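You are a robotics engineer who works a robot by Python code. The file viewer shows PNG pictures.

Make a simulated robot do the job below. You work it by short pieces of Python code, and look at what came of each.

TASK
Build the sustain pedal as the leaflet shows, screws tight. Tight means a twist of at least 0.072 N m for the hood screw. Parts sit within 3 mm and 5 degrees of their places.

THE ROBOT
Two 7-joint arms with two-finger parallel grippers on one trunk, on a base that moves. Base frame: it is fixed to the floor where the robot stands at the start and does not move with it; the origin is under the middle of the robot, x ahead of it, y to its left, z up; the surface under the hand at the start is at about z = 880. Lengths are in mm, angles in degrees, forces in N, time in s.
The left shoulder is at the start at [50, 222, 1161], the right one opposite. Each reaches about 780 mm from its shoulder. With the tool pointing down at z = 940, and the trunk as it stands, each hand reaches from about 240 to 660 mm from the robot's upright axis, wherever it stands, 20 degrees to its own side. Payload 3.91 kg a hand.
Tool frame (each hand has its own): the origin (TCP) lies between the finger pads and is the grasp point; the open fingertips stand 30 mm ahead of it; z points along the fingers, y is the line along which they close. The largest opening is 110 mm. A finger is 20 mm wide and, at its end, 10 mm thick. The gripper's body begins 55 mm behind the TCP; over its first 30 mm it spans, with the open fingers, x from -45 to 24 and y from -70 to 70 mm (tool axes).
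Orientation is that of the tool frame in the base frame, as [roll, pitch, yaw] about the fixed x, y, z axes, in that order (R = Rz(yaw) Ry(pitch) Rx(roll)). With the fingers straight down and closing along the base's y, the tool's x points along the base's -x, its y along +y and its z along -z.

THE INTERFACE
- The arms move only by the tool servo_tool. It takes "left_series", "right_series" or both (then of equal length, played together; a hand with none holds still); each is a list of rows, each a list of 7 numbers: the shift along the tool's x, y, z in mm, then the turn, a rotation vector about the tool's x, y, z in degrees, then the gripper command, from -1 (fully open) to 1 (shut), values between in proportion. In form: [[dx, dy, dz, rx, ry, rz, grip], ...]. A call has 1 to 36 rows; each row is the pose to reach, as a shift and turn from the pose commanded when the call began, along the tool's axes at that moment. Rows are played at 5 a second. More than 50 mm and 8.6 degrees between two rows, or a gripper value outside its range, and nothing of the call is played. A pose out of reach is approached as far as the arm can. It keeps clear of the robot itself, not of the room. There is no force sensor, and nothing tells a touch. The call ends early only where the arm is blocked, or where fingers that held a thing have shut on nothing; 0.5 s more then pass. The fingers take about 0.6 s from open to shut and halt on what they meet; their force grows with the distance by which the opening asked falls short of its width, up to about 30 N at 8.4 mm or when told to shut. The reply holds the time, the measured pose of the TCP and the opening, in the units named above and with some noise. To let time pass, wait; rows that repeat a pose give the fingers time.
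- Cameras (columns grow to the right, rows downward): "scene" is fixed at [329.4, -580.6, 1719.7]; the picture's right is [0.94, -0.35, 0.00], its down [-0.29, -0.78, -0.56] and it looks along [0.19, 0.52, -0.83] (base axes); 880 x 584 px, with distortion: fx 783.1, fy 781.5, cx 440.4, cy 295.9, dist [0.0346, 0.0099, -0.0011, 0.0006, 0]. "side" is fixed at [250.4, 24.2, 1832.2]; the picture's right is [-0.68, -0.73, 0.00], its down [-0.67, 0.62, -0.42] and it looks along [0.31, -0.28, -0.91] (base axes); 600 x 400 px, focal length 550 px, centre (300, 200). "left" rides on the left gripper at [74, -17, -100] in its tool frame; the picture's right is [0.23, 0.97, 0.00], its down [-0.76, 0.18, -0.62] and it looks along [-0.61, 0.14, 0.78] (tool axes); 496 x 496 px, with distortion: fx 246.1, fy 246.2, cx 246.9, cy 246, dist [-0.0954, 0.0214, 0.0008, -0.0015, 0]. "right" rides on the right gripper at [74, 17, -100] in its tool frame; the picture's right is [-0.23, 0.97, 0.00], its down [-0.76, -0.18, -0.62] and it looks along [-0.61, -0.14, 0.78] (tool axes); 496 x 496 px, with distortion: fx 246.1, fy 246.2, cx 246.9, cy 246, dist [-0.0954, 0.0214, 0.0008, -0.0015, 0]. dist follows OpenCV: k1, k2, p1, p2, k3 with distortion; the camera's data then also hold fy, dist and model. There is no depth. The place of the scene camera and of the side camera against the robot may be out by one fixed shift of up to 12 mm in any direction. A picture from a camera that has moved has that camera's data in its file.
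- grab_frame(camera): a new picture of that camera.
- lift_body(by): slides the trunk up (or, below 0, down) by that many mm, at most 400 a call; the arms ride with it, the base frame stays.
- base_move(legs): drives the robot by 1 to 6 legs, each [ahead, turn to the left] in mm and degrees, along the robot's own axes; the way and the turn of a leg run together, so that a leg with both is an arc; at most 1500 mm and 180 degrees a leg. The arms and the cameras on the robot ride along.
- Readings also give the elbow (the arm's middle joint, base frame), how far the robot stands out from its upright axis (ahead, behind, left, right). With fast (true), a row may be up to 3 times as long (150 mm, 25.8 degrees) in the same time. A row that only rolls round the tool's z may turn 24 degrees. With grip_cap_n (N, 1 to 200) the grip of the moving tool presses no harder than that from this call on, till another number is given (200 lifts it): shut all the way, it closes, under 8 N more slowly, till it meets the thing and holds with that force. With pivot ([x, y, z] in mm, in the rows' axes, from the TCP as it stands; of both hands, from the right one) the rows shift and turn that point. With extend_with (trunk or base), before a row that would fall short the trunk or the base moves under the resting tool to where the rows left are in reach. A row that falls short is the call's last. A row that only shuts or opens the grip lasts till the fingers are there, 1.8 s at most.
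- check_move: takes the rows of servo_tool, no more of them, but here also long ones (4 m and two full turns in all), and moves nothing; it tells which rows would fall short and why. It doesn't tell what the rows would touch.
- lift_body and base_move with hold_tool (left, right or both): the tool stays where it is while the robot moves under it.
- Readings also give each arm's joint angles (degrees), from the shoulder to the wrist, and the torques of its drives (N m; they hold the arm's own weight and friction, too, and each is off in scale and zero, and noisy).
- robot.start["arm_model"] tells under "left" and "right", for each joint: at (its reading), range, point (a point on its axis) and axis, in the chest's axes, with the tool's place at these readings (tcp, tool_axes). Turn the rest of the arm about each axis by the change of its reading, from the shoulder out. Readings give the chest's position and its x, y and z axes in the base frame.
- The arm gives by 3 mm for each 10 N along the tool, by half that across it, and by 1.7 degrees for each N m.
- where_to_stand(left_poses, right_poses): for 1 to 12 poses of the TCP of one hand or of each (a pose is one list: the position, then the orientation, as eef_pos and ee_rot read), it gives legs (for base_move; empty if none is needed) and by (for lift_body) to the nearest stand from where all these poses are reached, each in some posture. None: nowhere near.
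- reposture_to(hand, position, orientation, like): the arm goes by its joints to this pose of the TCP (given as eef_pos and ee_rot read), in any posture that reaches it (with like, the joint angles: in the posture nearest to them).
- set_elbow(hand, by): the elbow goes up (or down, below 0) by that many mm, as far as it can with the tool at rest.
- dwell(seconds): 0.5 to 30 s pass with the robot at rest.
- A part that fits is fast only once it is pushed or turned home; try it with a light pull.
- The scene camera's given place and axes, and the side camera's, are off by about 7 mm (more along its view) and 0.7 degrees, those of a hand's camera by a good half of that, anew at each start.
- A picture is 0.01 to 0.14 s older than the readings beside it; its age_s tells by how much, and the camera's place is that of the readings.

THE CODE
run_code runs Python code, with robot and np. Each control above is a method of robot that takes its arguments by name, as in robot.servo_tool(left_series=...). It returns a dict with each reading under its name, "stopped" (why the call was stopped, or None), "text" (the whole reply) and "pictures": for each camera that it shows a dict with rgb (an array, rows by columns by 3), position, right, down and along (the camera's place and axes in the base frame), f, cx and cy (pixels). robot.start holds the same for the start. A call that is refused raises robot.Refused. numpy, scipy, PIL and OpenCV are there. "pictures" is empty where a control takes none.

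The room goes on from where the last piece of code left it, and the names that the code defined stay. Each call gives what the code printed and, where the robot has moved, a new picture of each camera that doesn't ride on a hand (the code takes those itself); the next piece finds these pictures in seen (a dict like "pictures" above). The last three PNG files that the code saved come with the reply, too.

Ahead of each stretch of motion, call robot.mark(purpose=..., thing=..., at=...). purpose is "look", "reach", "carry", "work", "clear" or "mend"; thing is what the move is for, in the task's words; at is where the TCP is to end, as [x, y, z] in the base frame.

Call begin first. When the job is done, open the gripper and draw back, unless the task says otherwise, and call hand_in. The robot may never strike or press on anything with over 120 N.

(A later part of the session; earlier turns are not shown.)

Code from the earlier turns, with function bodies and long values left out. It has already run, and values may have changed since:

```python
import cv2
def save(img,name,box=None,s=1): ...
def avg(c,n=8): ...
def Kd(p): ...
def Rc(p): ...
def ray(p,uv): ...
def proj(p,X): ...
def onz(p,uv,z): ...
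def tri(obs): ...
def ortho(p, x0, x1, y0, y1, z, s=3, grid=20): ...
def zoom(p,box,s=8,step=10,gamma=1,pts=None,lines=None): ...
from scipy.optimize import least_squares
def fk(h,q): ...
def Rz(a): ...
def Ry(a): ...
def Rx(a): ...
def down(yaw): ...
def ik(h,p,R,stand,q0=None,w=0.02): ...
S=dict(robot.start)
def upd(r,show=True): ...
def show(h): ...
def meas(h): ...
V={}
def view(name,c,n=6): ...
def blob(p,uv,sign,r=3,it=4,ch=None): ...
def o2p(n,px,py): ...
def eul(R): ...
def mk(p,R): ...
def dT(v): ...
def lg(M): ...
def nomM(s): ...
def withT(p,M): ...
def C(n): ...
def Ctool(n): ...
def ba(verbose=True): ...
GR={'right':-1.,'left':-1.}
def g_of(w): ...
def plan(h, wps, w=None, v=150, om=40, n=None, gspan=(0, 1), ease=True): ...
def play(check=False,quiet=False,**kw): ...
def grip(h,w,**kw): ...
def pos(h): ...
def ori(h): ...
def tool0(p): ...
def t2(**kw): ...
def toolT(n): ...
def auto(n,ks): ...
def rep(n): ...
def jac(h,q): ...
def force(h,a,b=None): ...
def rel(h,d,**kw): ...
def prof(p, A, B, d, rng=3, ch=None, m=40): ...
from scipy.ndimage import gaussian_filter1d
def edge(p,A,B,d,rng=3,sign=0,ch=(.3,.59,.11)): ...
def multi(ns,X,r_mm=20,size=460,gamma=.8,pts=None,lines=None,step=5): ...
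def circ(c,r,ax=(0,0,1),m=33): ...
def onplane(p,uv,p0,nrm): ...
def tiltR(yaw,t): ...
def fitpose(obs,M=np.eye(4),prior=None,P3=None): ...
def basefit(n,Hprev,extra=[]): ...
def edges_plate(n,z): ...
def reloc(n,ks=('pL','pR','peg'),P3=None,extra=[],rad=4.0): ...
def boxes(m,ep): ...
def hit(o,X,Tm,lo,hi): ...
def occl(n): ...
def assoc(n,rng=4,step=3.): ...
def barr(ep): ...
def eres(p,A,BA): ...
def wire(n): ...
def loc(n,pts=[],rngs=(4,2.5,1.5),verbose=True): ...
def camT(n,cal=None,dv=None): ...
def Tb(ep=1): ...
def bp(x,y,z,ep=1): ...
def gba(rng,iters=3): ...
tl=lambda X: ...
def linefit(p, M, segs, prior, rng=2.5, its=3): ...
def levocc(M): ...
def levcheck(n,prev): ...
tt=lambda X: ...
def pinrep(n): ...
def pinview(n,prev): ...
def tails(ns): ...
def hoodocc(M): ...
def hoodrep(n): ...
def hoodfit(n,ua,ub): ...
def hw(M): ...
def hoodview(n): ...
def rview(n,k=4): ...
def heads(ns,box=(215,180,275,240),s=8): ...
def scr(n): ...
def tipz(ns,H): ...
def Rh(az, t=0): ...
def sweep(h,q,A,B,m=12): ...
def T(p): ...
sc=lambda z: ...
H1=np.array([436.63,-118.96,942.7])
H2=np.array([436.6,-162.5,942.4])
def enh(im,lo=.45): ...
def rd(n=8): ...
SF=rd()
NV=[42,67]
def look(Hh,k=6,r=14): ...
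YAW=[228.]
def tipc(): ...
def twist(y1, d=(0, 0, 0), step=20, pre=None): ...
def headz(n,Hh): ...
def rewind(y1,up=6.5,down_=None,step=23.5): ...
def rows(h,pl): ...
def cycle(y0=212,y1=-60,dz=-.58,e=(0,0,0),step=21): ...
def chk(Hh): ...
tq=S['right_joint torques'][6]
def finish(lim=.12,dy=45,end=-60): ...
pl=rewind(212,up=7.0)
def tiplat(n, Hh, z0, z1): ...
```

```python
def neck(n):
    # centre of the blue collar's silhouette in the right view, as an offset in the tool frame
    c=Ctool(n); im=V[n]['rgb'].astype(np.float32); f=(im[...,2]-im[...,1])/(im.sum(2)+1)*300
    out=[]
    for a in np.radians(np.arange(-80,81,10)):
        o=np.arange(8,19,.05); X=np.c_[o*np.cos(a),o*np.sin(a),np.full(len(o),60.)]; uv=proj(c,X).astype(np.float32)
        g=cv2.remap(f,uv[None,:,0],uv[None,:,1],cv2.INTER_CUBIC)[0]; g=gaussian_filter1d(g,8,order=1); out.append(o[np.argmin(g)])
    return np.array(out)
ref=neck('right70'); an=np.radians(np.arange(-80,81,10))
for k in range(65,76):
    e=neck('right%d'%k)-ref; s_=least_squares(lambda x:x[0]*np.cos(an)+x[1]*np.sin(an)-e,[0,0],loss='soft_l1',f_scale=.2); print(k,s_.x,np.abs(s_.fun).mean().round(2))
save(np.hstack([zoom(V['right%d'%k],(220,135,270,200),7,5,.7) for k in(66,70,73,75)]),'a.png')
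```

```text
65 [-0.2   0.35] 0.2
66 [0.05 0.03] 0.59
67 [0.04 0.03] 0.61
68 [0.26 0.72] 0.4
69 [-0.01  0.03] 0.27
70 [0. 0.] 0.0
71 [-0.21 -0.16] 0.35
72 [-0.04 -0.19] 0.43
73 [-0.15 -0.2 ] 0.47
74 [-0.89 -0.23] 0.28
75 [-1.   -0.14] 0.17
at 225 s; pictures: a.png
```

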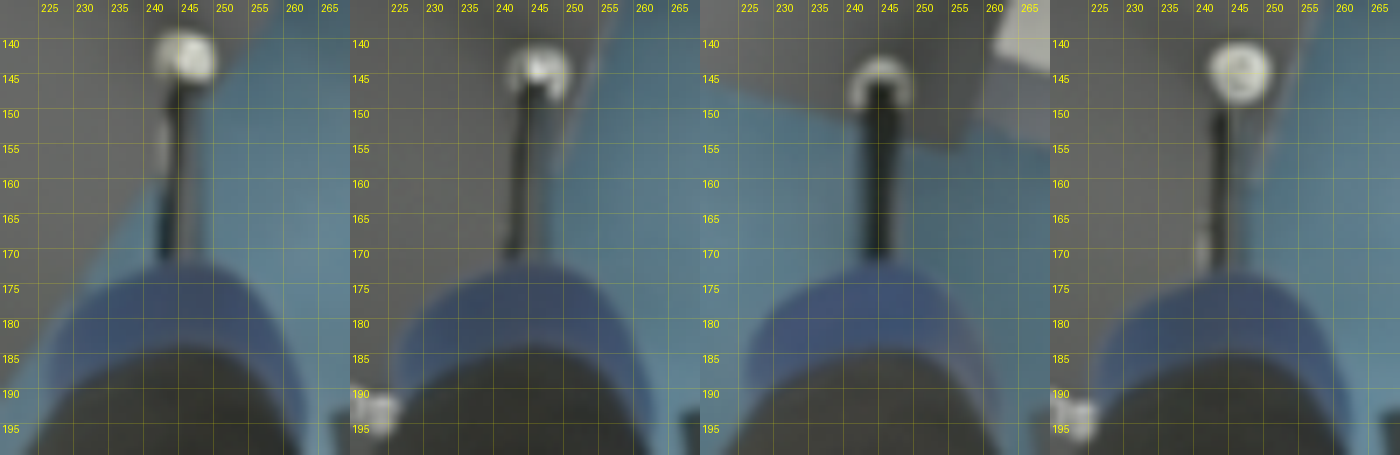

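```python
TIP=np.array([-2.8,-.75,170.2]); H1[2]=939.7
def off(Hh,n=None):
    TR=toolT(n or 'right%d'%(NV[1]-1)); return (TR@np.r_[TIP,1])[:3]-Hh
o=off(H1); print(o,o@[.97,.25,0])
robot.mark(purpose='work',thing='hood screw',at=(pos('right')-o-[0,0,4]).tolist())
rel('right',np.array([-o[0],-o[1],-o[2]+1.0]),v=10)
chk(H1); print(tiplat('left%d'%(NV[0]-1),H1,946,956)[1][:,1])
```

```text
[3.43 0.48 2.25] 3.447749830748888
right t 226.1 pos [434.0, -118.0, 1112.1] rot [179.8, 0.0, -148.3] w 29.3 
  q [106.1, 24.3, -83.2, 98.1, -73.2, 100.7, -143.7] tq [9.78, 0.27, 4.81, -1.47, -0.03, -0.01, -0.03] chest [43.4, -2.8, 1162.3]
  meas-cmd [-0.22  0.33  0.48] [ 0.17  0.11 -0.3 ]
right76 tool [ 433.42 -118.71 1111.51] [ 179.83    0.07 -148.34] tip-head [-0.53  1.63  1.61]
heads 938.6 941.7 tipc [ 436.99 -117.48  941.42]
[-0.03 -0.13 -0.23 -0.23 -0.3 ]
at 226 s; pictures: scene, side, a.png
```

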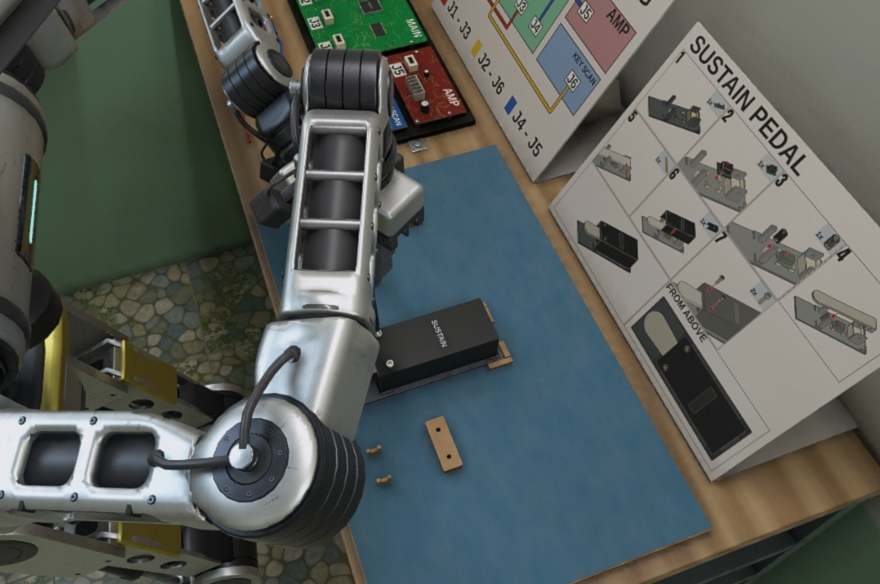

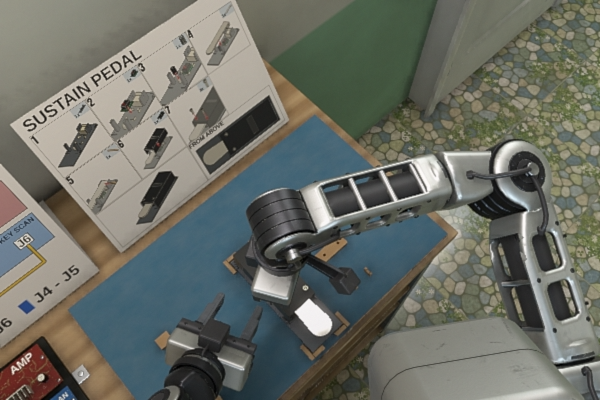

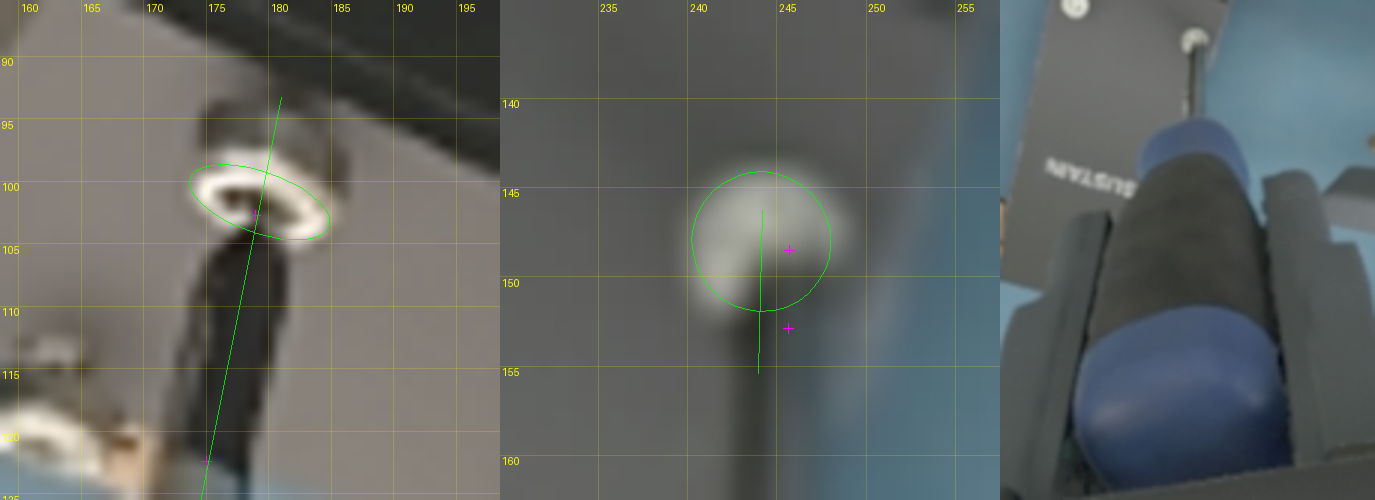

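```python
p=pos('right')
play(right=[(mk(p+d,ori('right')),1.0) for d in np.array([[.4,-1.2,-.3],[.4,-1.2,-1.5],[.4,-1.2,-3.2]])])
print(force('right',SF))
chk(H1); print(tiplat('left%d'%(NV[0]-1),H1,944,954)[1][:,1])
```

```text
right t 226.8 pos [435.9, -119.8, 1110.0] rot [179.8, 0.0, -148.3] w 29.3 
  q [105.8, 24.6, -83.4, 98.3, -73.5, 100.5, -144.0] tq [9.48, 0.0, 4.44, -1.06, -0.03, -0.06, 0.04] chest [43.4, -2.8, 1162.4]
  meas-cmd [ 1.28 -0.27  1.58] [ 0.17  0.11 -0.3 ]
[ 0.18  0.6  -2.17]
right77 tool [ 434.3  -120.31 1108.66] [ 179.83    0.06 -148.38] tip-head [ 0.32 -0.   -1.23]
heads 938.65 941.75 tipc [ 437.39 -118.68  938.22]
[0.47 0.32 0.35 0.25 0.25]
at 227 s; pictures: scene, side, a.png
```

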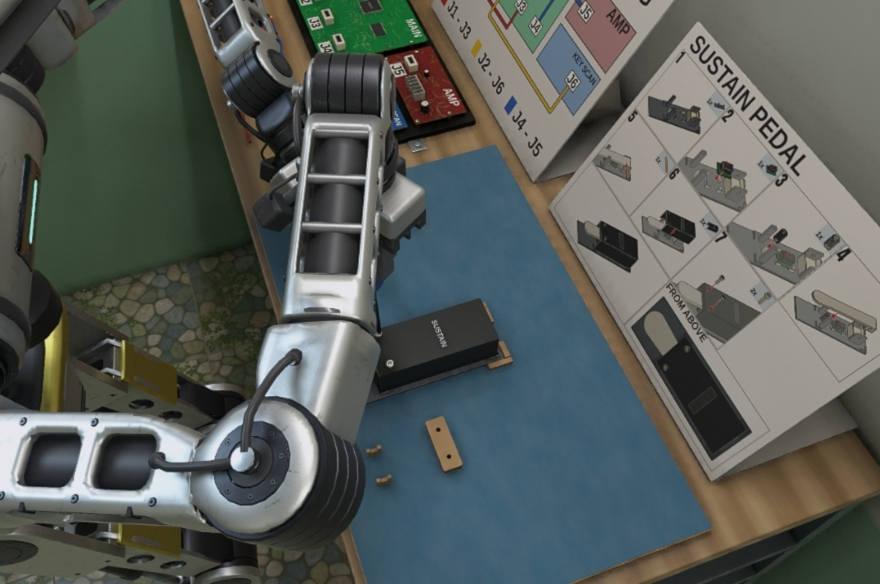

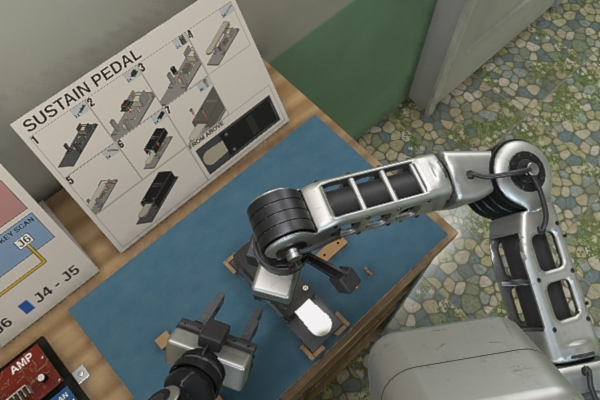

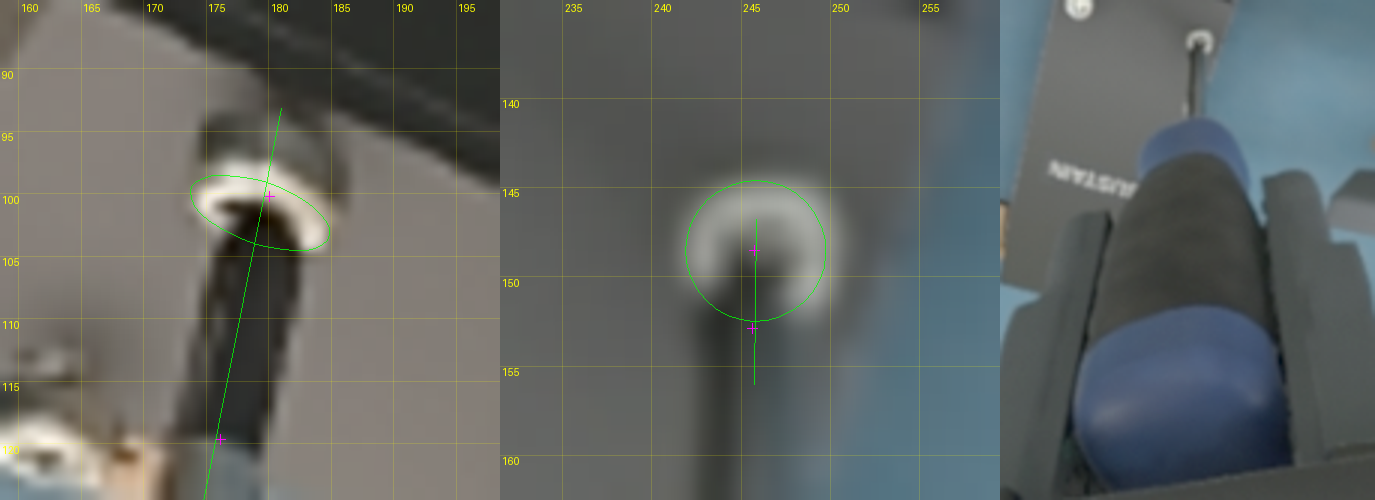

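```python
play(right=twist(152,d=(-.1,0,-1.4),step=16,pre=[np.array([-.1,0,-1.3])])); YAW[0]=152
print(force('right',SF))
chk(H1)
```

```text
right t 228.6 pos [433.8, -117.0, 1108.0] rot [179.4, -0.1, 151.9] w 29.3 
  q [110.1, 24.8, -88.7, 98.7, -70.4, 96.2, -85.2] tq [8.85, -0.03, 3.57, -1.69, -0.07, 0.35, 0.07] chest [44.4, -2.9, 1160.5]
  meas-cmd [-1.27 -0.3   2.28] [ 0.58 -0.19 -0.1 ]
[-0.01 -1.5  -3.61]
right78 tool [ 434.02 -117.21 1106.93] [179.6   -0.05 151.85] tip-head [-0.07  0.9  -2.97]
heads 938.6 941.7 tipc [ 437.19 -118.68  935.52]
at 229 s; pictures: scene, side, a.png
```

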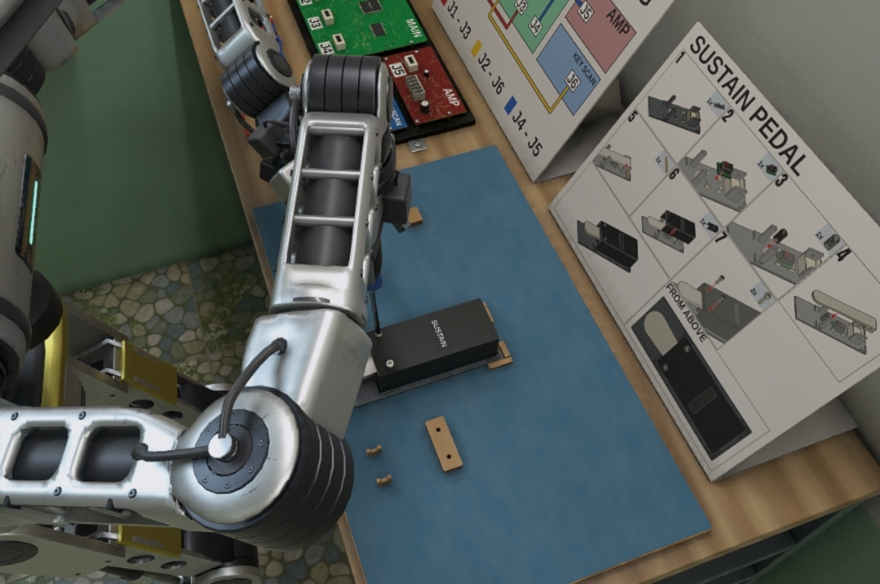

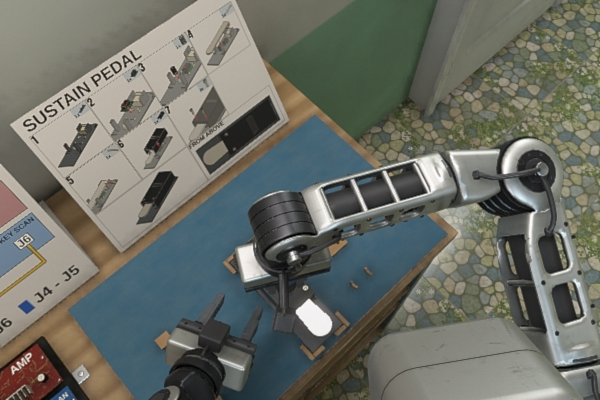

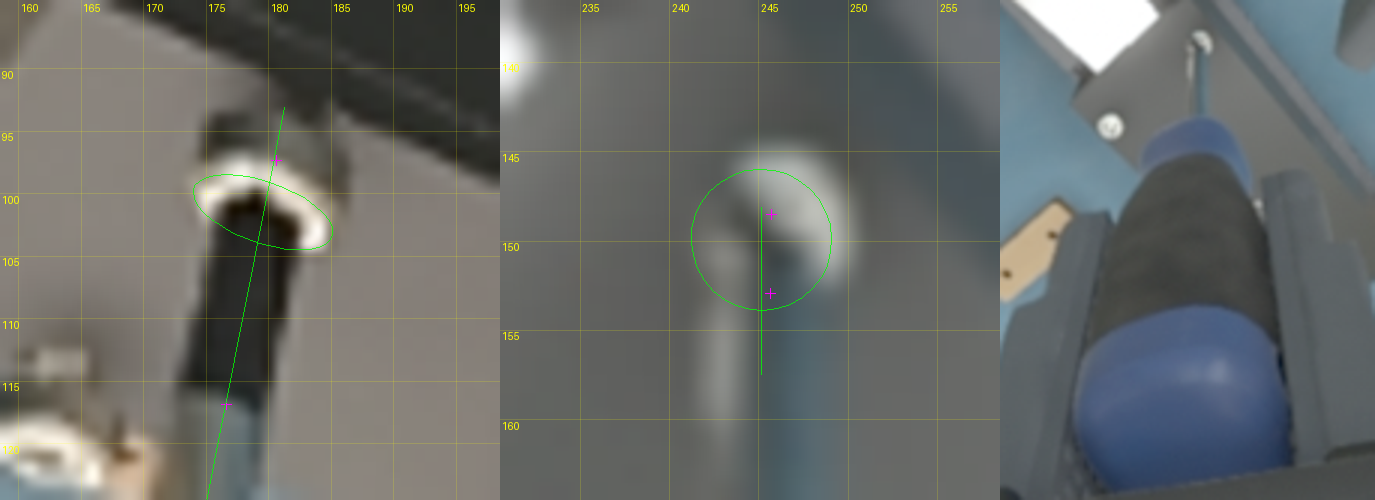

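```python
finish(lim=.15,dy=20,end=72)
chk(H1)
```

```text
132 tq7 -0.07 F [ 0.8 -1.  -3.5] w 29.3 z 1107.1 [179.7, 0.1, 132.2]
112 tq7 0.0 F [ 0.9 -1.2 -3.3] w 29.3 z 1107.8 [-179.9, 0.0, 111.9]
92 tq7 0.03 F [ 2.8 -0.8 -3.9] w 29.3 z 1107.4 [-179.8, -0.1, 92.2]
72 tq7 0.08 F [ 2.3  0.1 -3.8] w 29.3 z 1107.4 [-180.0, 0.0, 71.8]
right79 tool [ 438.48 -116.73 1106.55] [179.98   0.07  71.77] tip-head [ 0.24 -0.4  -3.35]
heads 938.45 941.6 tipc [ 437.19 -118.68  935.35]
at 233 s; pictures: scene, side, a.png
```

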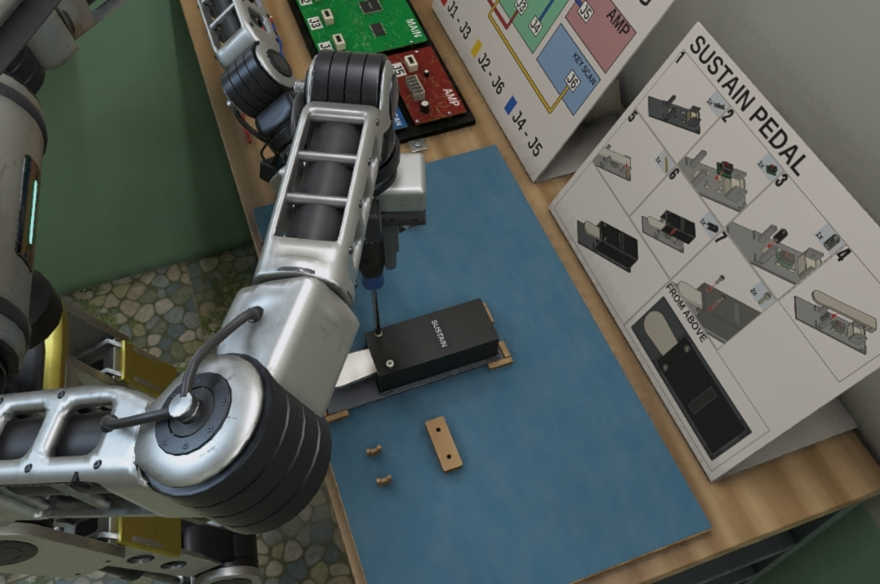

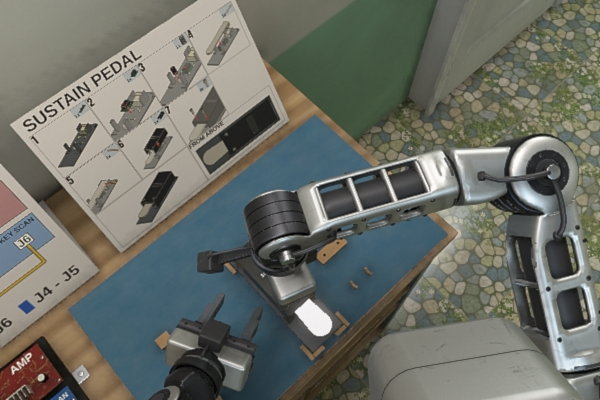

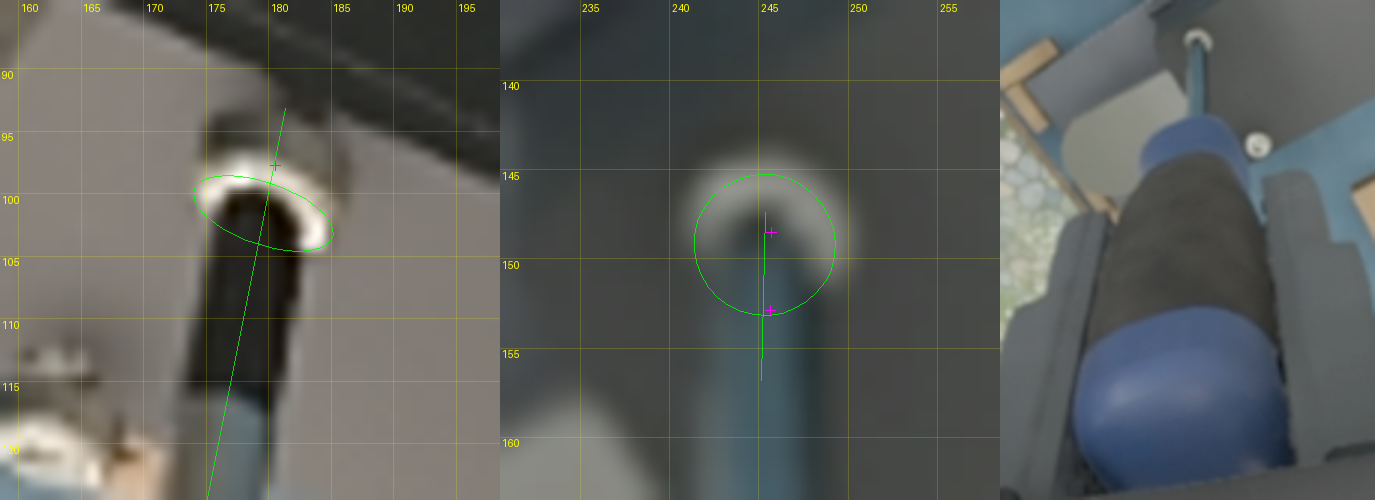

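```python
finish(lim=.15,dy=33,end=-60)
chk(H1)
```

```text
39 tq7 0.29 F [ 1.6  0.1 -3.7] w 29.3 z 1106.7 [-179.6, 0.1, 39.6]
right80 tool [ 439.95 -118.78 1106.32] [-179.77    0.11   39.59] tip-head [ 0.02 -0.71 -3.57]
heads 938.35 941.55 tipc [ 437.19 -118.68  935.27]
at 234 s; pictures: scene, side, a.png
```

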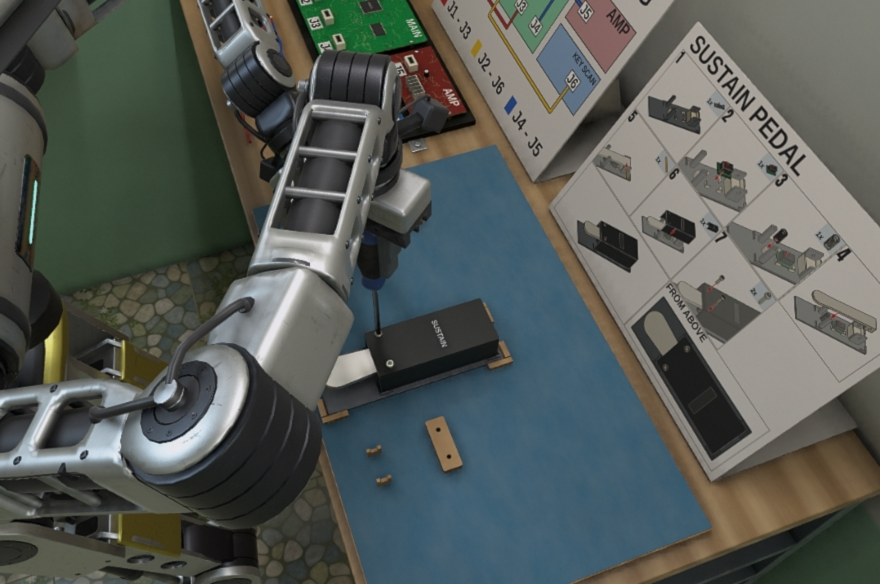

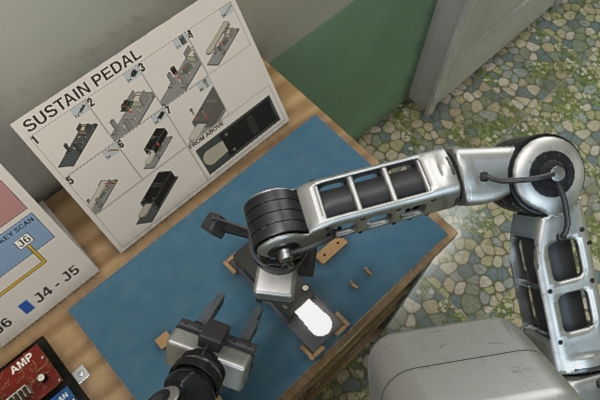

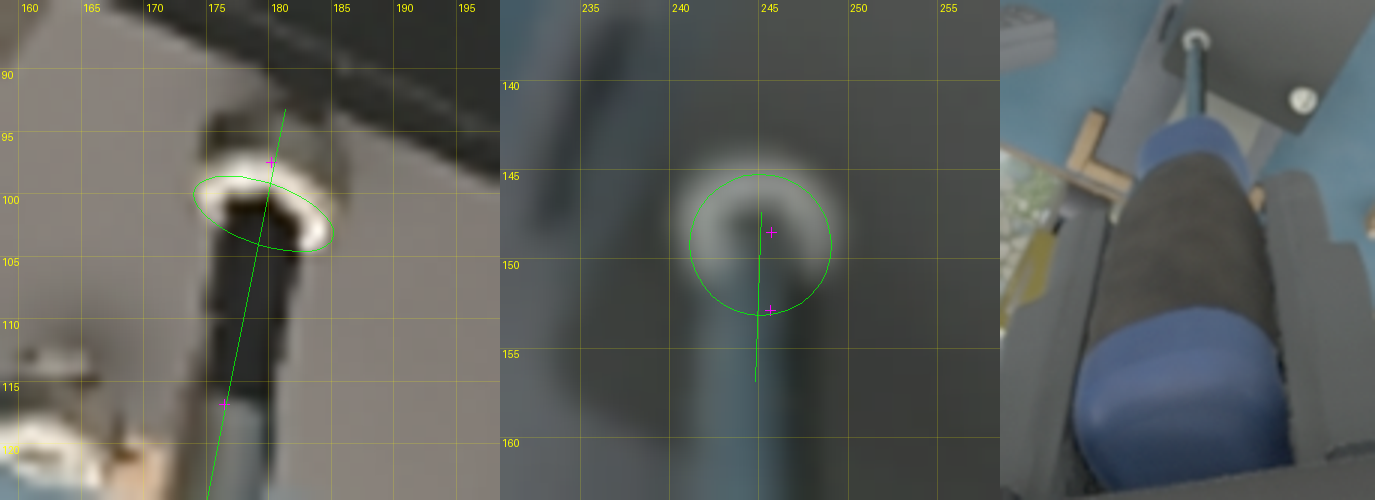

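```python
def Pt(t,y): R=down(y); return (mk(np.array(t)-R@TIP,R),GR['right'])
t0=tipc(); t1=np.array([437.3,-162.2,945.0]); y0=YAW[0]; y1=180
pl=[Pt(t0+[0,0,2],y0+2),Pt(t0+[0,0,7],y0+2)]
for a,z in zip([.06,.2,.36,.52,.68,.83,.95,1],[946,948,949,949,949,948.5,947,945]):
    t=t0+(t1-t0)*a; t[2]=z; pl.append(Pt(t,y0+2+(y1-y0-2)*a))
robot.mark(purpose='carry',thing='screwdriver',at=pl[-1][0][:3,3].tolist())
play(right=pl); YAW[0]=y1
print(force('right',SF))
def retip():
    global TIP
    e=neck('right%d'%(NV[1]-1))-ref; s_=least_squares(lambda x:x[0]*np.cos(an)+x[1]*np.sin(an)-e,[0,0],loss='soft_l1',f_scale=.2)
    return np.array([.1,-.3])+2.9*s_.x
chk(H2); print(tiplat('left%d'%(NV[0]-1),H2,949,959),retip())
```

```text
Traceback (most recent call last):
  File "code127", line 7, in <module>
    play(right=pl); YAW[0]=y1
    ~~~~^^^^^^^^^^
  File "code13", line 38, in play
    r=upd(robot.servo_tool(**a,**kw))
          ~~~~~~~~~~~~~~~~^^^^^^^^^^
Refused: row 4 steps farther than a row can; nothing moved
at 234 s; pictures: scene, side
```

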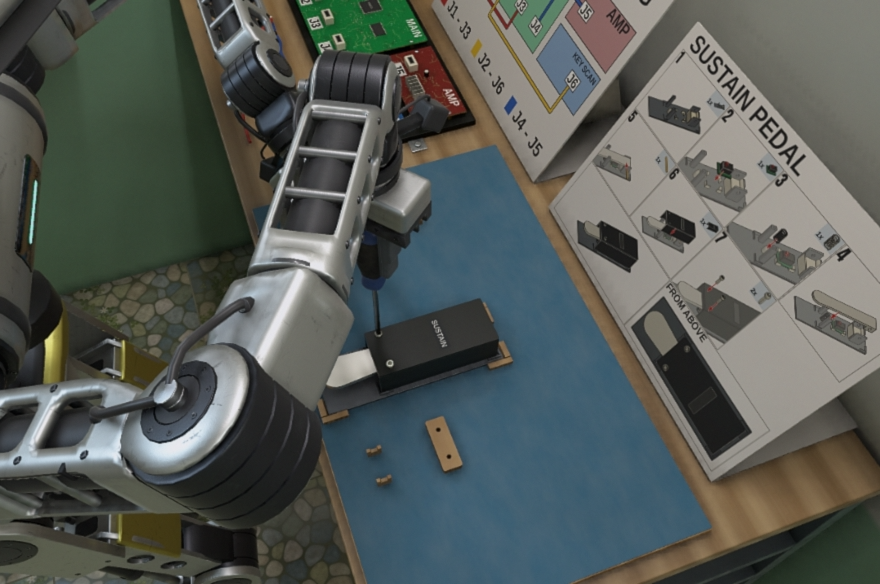

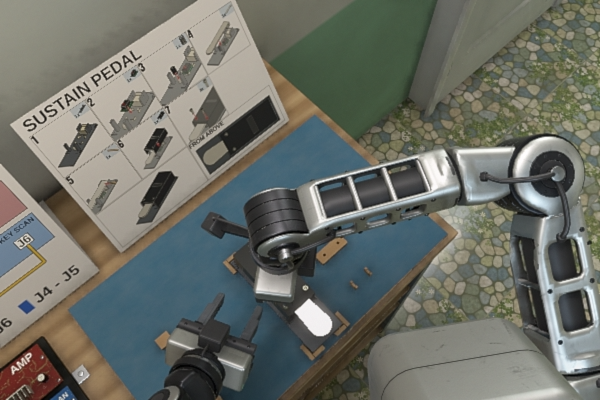

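```python
pl=[Pt(t0+[0,0,2],y0+2),Pt(t0+[0,0,7],y0+2)]
for a in np.linspace(0,1,18)[1:]:
    b=a*a*(3-2*a); t=t0+(t1-t0)*b; t[2]=np.interp(a,[0,.15,.4,.8,1],[942.3,947,949,949,945]); pl.append(Pt(t,y0+2+(y1-y0-2)*a))
play(right=pl); YAW[0]=y1
print(force('right',SF))
def retip():
    e=neck('right%d'%(NV[1]-1))-ref; s_=least_squares(lambda x:x[0]*np.cos(an)+x[1]*np.sin(an)-e,[0,0],loss='soft_l1',f_scale=.2)
    return np.array([.1,-.3])+2.9*s_.x
chk(H2); print(tiplat('left%d'%(NV[0]-1),H2,949,959),retip())
```

```text
right t 238.2 pos [433.5, -162.1, 1114.5] rot [179.8, 0.2, -179.9] w 29.3 
  q [107.5, 31.6, -84.8, 100.6, -72.5, 100.9, -117.1] tq [9.51, -0.47, 5.08, -1.24, -0.03, 0.03, -0.03] chest [44.4, -3.2, 1162.2]
  meas-cmd [-1.   -0.65 -0.7 ] [ 0.2 -0.2  0.1]
[ 0.03  0.35 -0.49]
right81 tool [ 433.79 -161.71 1114.23] [179.92   0.21 179.86] tip-head [0.63 0.26 1.64]
heads 938.4 941.65 tipc [ 437.3 -162.2  945. ]
(array([0.98, 0.21, 0.  ]), array([[949.  ,  -0.63,   5.85],
       [951.  ,  -0.63,   5.85],
       [953.  ,  -0.7 ,   5.8 ],
       [955.  ,  -0.73,   5.85],
       [957.  ,  -0.8 ,   5.8 ]])) [-2.11  0.42]
at 238 s; pictures: scene, side, a.png
```

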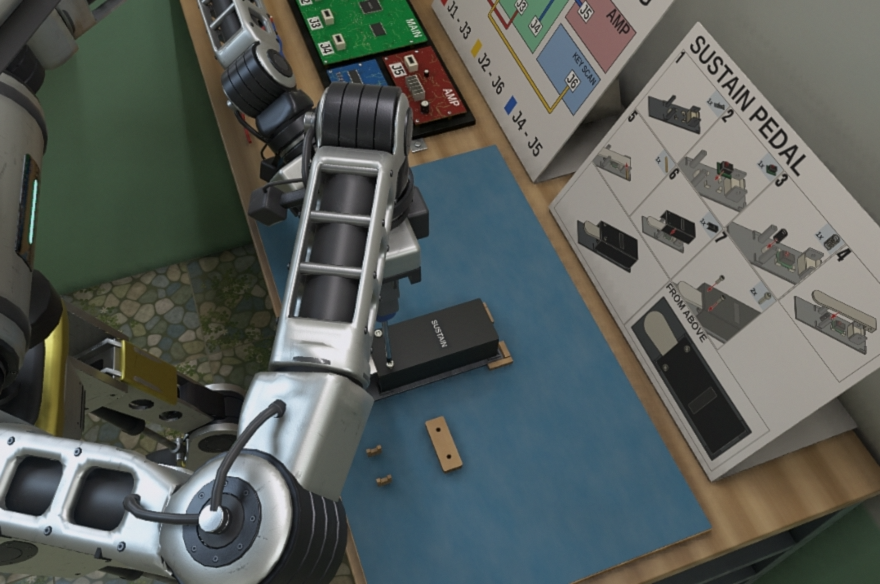

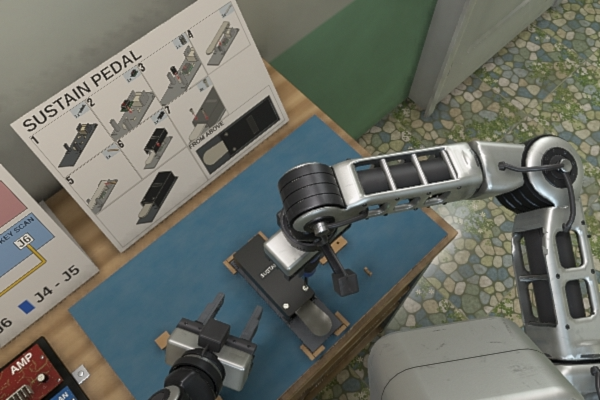

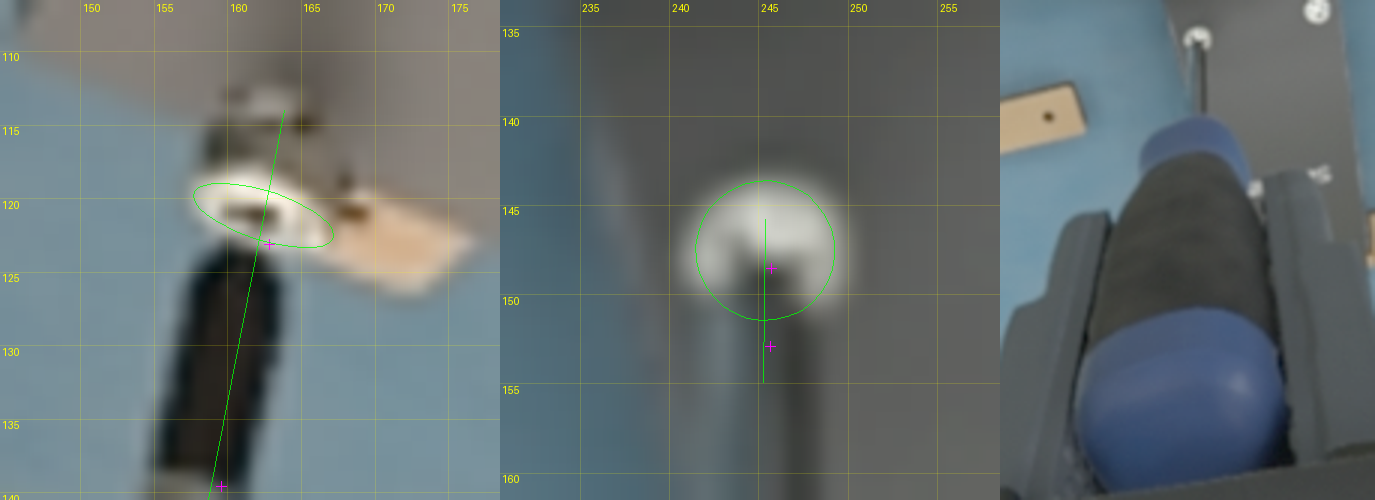

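```python
TIP=np.array([-1.6,-.6,170.2]); print(off(H2))
robot.mark(purpose='work',thing='hood screw',at=(pos('right')+[.5,-.4,-6]).tolist())
pl=twist(-60,d=(0,0,-.55),step=21,pre=[np.array([.5,-.4,-1.]),np.array([.5,-.4,-3.4]),np.array([.5,-.4,-5.7])])
play(right=pl); YAW[0]=-60
print(force('right',SF)); chk(H2); print(retip())
```

```text
[-0.57  0.41  1.64]
right t 241.7 pos [437.3, -163.7, 1109.5] rot [-179.9, 0.2, -60.0] w 29.3 
  q [130.3, 28.4, -114.9, 100.4, -55.9, 81.4, 113.4] tq [9.17, -0.49, 3.44, -2.84, -0.12, 0.27, 0.01] chest [44.4, -2.9, 1162.1]
  meas-cmd [0.42 0.44 0.55] [ 0.22  0.01 -0.  ]
[ 0.81 -1.69 -1.93]
right82 tool [ 436.74 -165.69 1109.33] [-179.88    0.17  -60.06] tip-head [-0.09 -0.88 -3.26]
heads 938.35 941.0 tipc [ 436.6  -162.45  938.75]
[-1.48 -1.56]
at 242 s; pictures: scene, side, a.png
```

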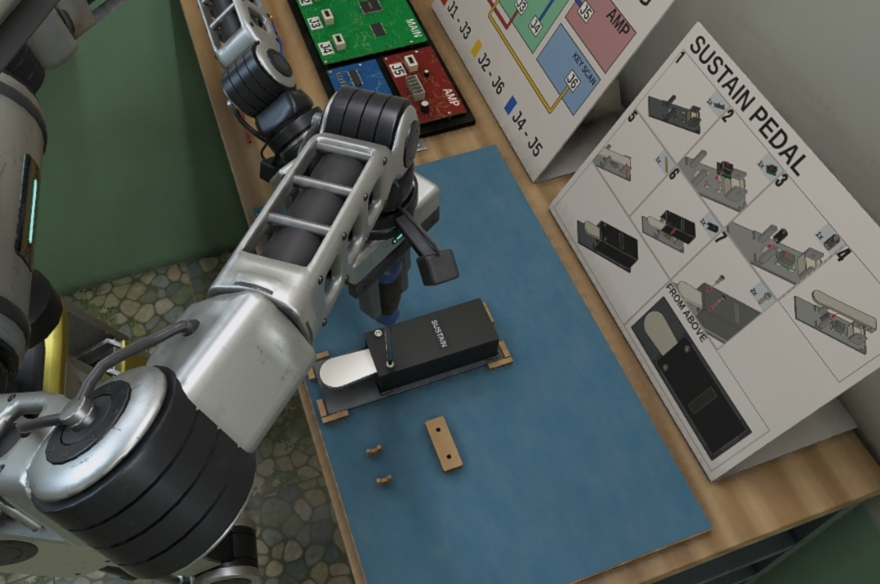

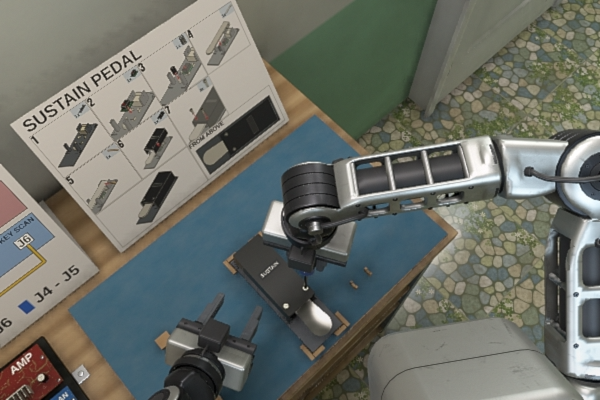

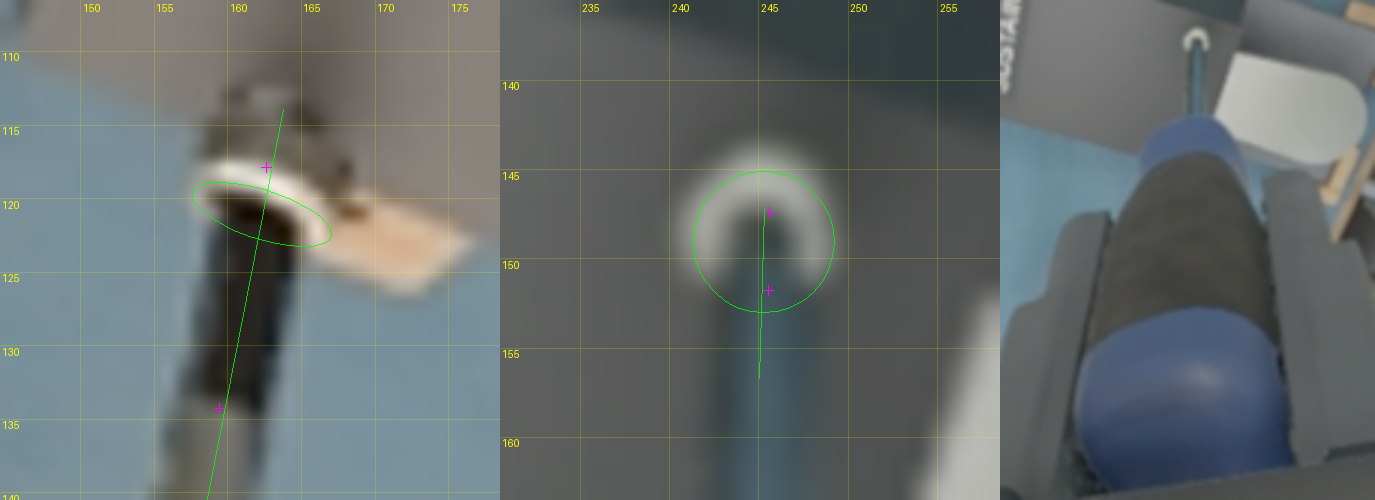

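```python
def wind(Hh,y=212):
    global ZIN
    ZIN=tipc()[2]
    play(right=rewind(y,up=6.0)[:-3],quiet=True); YAW[0]=y
    im=look(Hh); n='left%d'%(NV[0]-1); z=off(Hh)[2]+Hh[2]
    t,L=tiplat(n,Hh,z+5,z+14); lat=np.median(L[:,1])
    TIP[0]+=(lat-off(Hh)@t)/(down(y)[:,0]@t); o=off(Hh); print('lat',L[:,1].round(2),L[:,2].round(1),'TIP',TIP,'off',o)
    save(im,'b.png'); return o
def stroke(o,y1=-60,dz=-.6,e=0,step=21):
    assert np.hypot(*o[:2])<2.2
    d=ZIN+e-tipc()[2]; c_=-.85*o[:2]
    play(right=twist(y1,d=(0,0,dz),step=step,pre=[np.r_[c_,-.8],np.r_[c_,d*.55],np.r_[c_,d]])); YAW[0]=y1
    print(force('right',SF))
o=wind(H2); stroke(o,e=-.4); chk(H2)
```

```text
right83 tool [ 434.42 -163.79 1114.57] [-179.89   -0.15 -148.06] tip-head [-0.7  -1.47  1.97]
lat [-0.28 -0.4  -0.4  -0.48 -0.4 ] [5.  5.1 5.1 5.1 5. ] TIP [ -2.23  -0.6  170.2 ] off [-0.17 -1.14  1.97]
right t 249.2 pos [438.9, -162.2, 1108.7] rot [179.7, 0.0, -60.0] w 29.3 
  q [129.2, 28.0, -113.6, 99.7, -56.7, 82.8, 113.9] tq [9.07, -0.18, 4.1, -2.62, 0.14, -0.02, 0.0] chest [43.9, -2.9, 1160.8]
  meas-cmd [1.03 1.18 0.75] [-0.15  0.26 -0.  ]
[ 0.54  0.27 -1.55]
right84 tool [ 437.95 -164.89 1108.41] [179.75  -0.05 -60.04] tip-head [ 0.21 -0.66 -4.19]
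heads 938.3 940.7 tipc [ 437.27 -161.15  937.75]
at 249 s; pictures: scene, side, b.png, a.png
```

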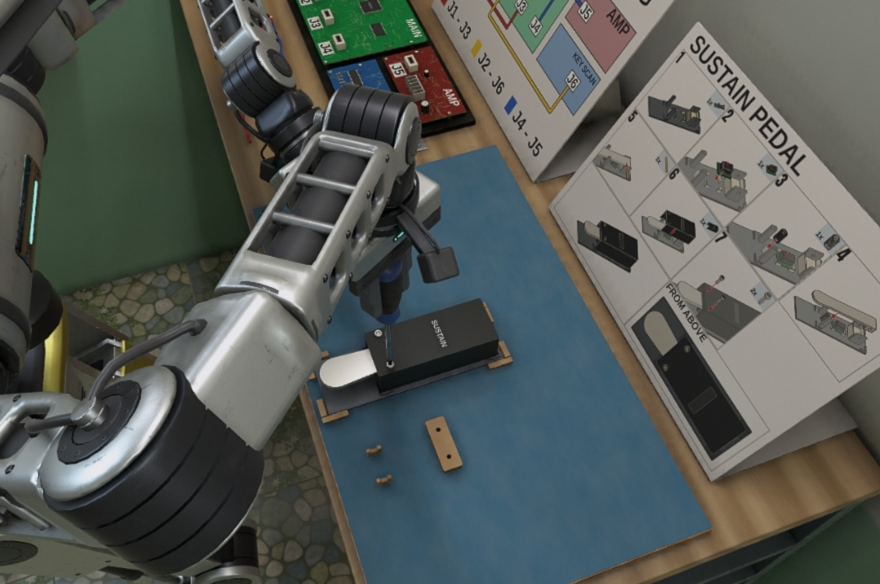

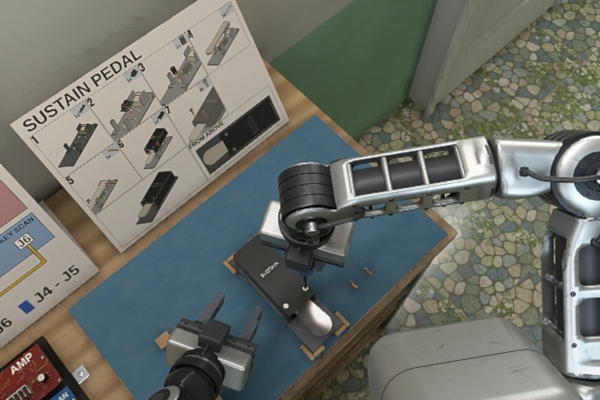

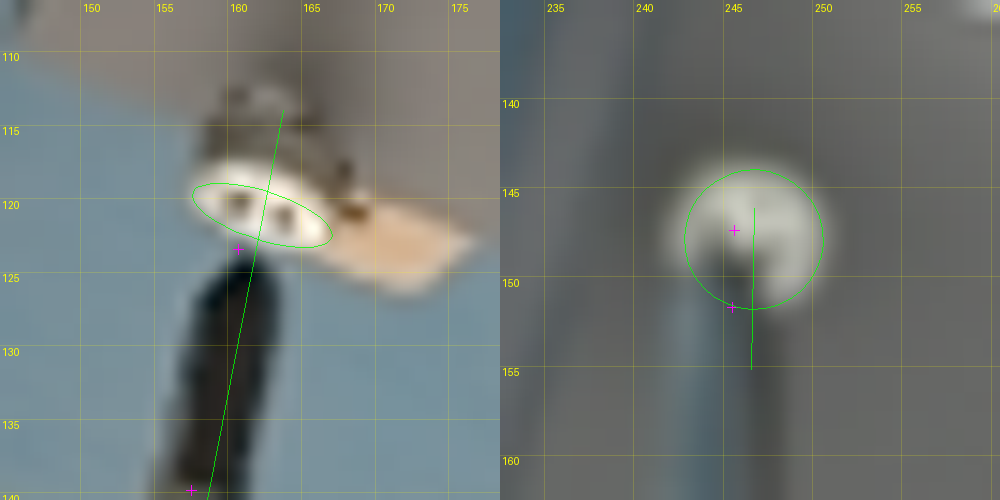

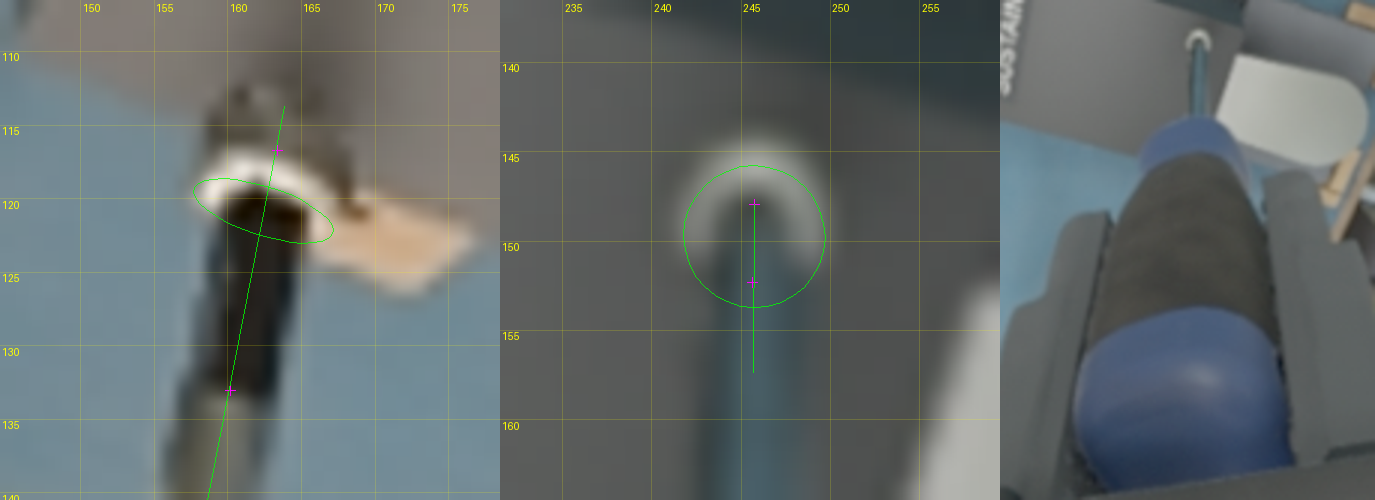

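```python
o=wind(H2); stroke(o,e=-.3); chk(H2)
if off(H2)[2]<-4.3 and force('right',SF)[2]>-5.5:
    o=wind(H2); stroke(o); chk(H2)
```

```text
right85 tool [ 434.3  -163.42 1113.49] [-179.97    0.05 -148.06] tip-head [ 0.09 -0.25  0.9 ]
lat [ 0.05 -0.13 -0.05 -0.18  0.2 ] [5.  5.1 5.1 5.2 4.6] TIP [ -2.14  -0.6  170.2 ] off [ 0.01 -0.29  0.9 ]
right t 256.5 pos [438.2, -163.4, 1108.0] rot [180.0, 0.2, -60.3] w 29.3 
  q [127.1, 29.2, -111.1, 100.0, -58.5, 84.0, 114.9] tq [8.49, -0.13, 3.49, -1.81, 0.05, -0.11, 0.02] chest [43.6, -2.7, 1161.0]
  meas-cmd [ 0.46 -0.3   0.95] [ 0.17  0.1  -0.3 ]
[ 0.86  0.51 -4.49]
right86 tool [ 437.96 -165.97 1107.93] [-179.99    0.13  -60.12] tip-head [ 0.66 -0.97 -4.67]
heads 938.3 939.95 tipc [ 437.19 -160.94  936.85]
right87 tool [ 434.6  -162.38 1113.28] [ 179.83    0.03 -148.27] tip-head [-0.05  1.21  0.68]
lat [0.67 0.67 0.57 0.57 0.57] [5.1 5.2 5.2 5.2 5.1] TIP [ -2.53  -0.6  170.2 ] off [0.29 1.42 0.68]
right t 263.8 pos [439.2, -164.3, 1108.0] rot [179.9, -0.1, -59.9] w 29.3 
  q [125.9, 29.5, -109.5, 100.2, -59.7, 85.1, 115.4] tq [9.53, -0.02, 3.67, -2.38, -0.12, 0.22, 0.02] chest [44.3, -2.7, 1161.1]
  meas-cmd [1.17 0.14 1.55] [-0.14  0.04  0.1 ]
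[ 0.66 -1.38 -1.99]
right88 tool [ 438.31 -166.29 1107.47] [179.92  -0.1  -59.85] tip-head [ 0.89 -1.67 -5.13]
heads 938.35 939.15 tipc [ 437.28 -161.94  936.25]
at 264 s; pictures: scene, side, b.png, a.png
```

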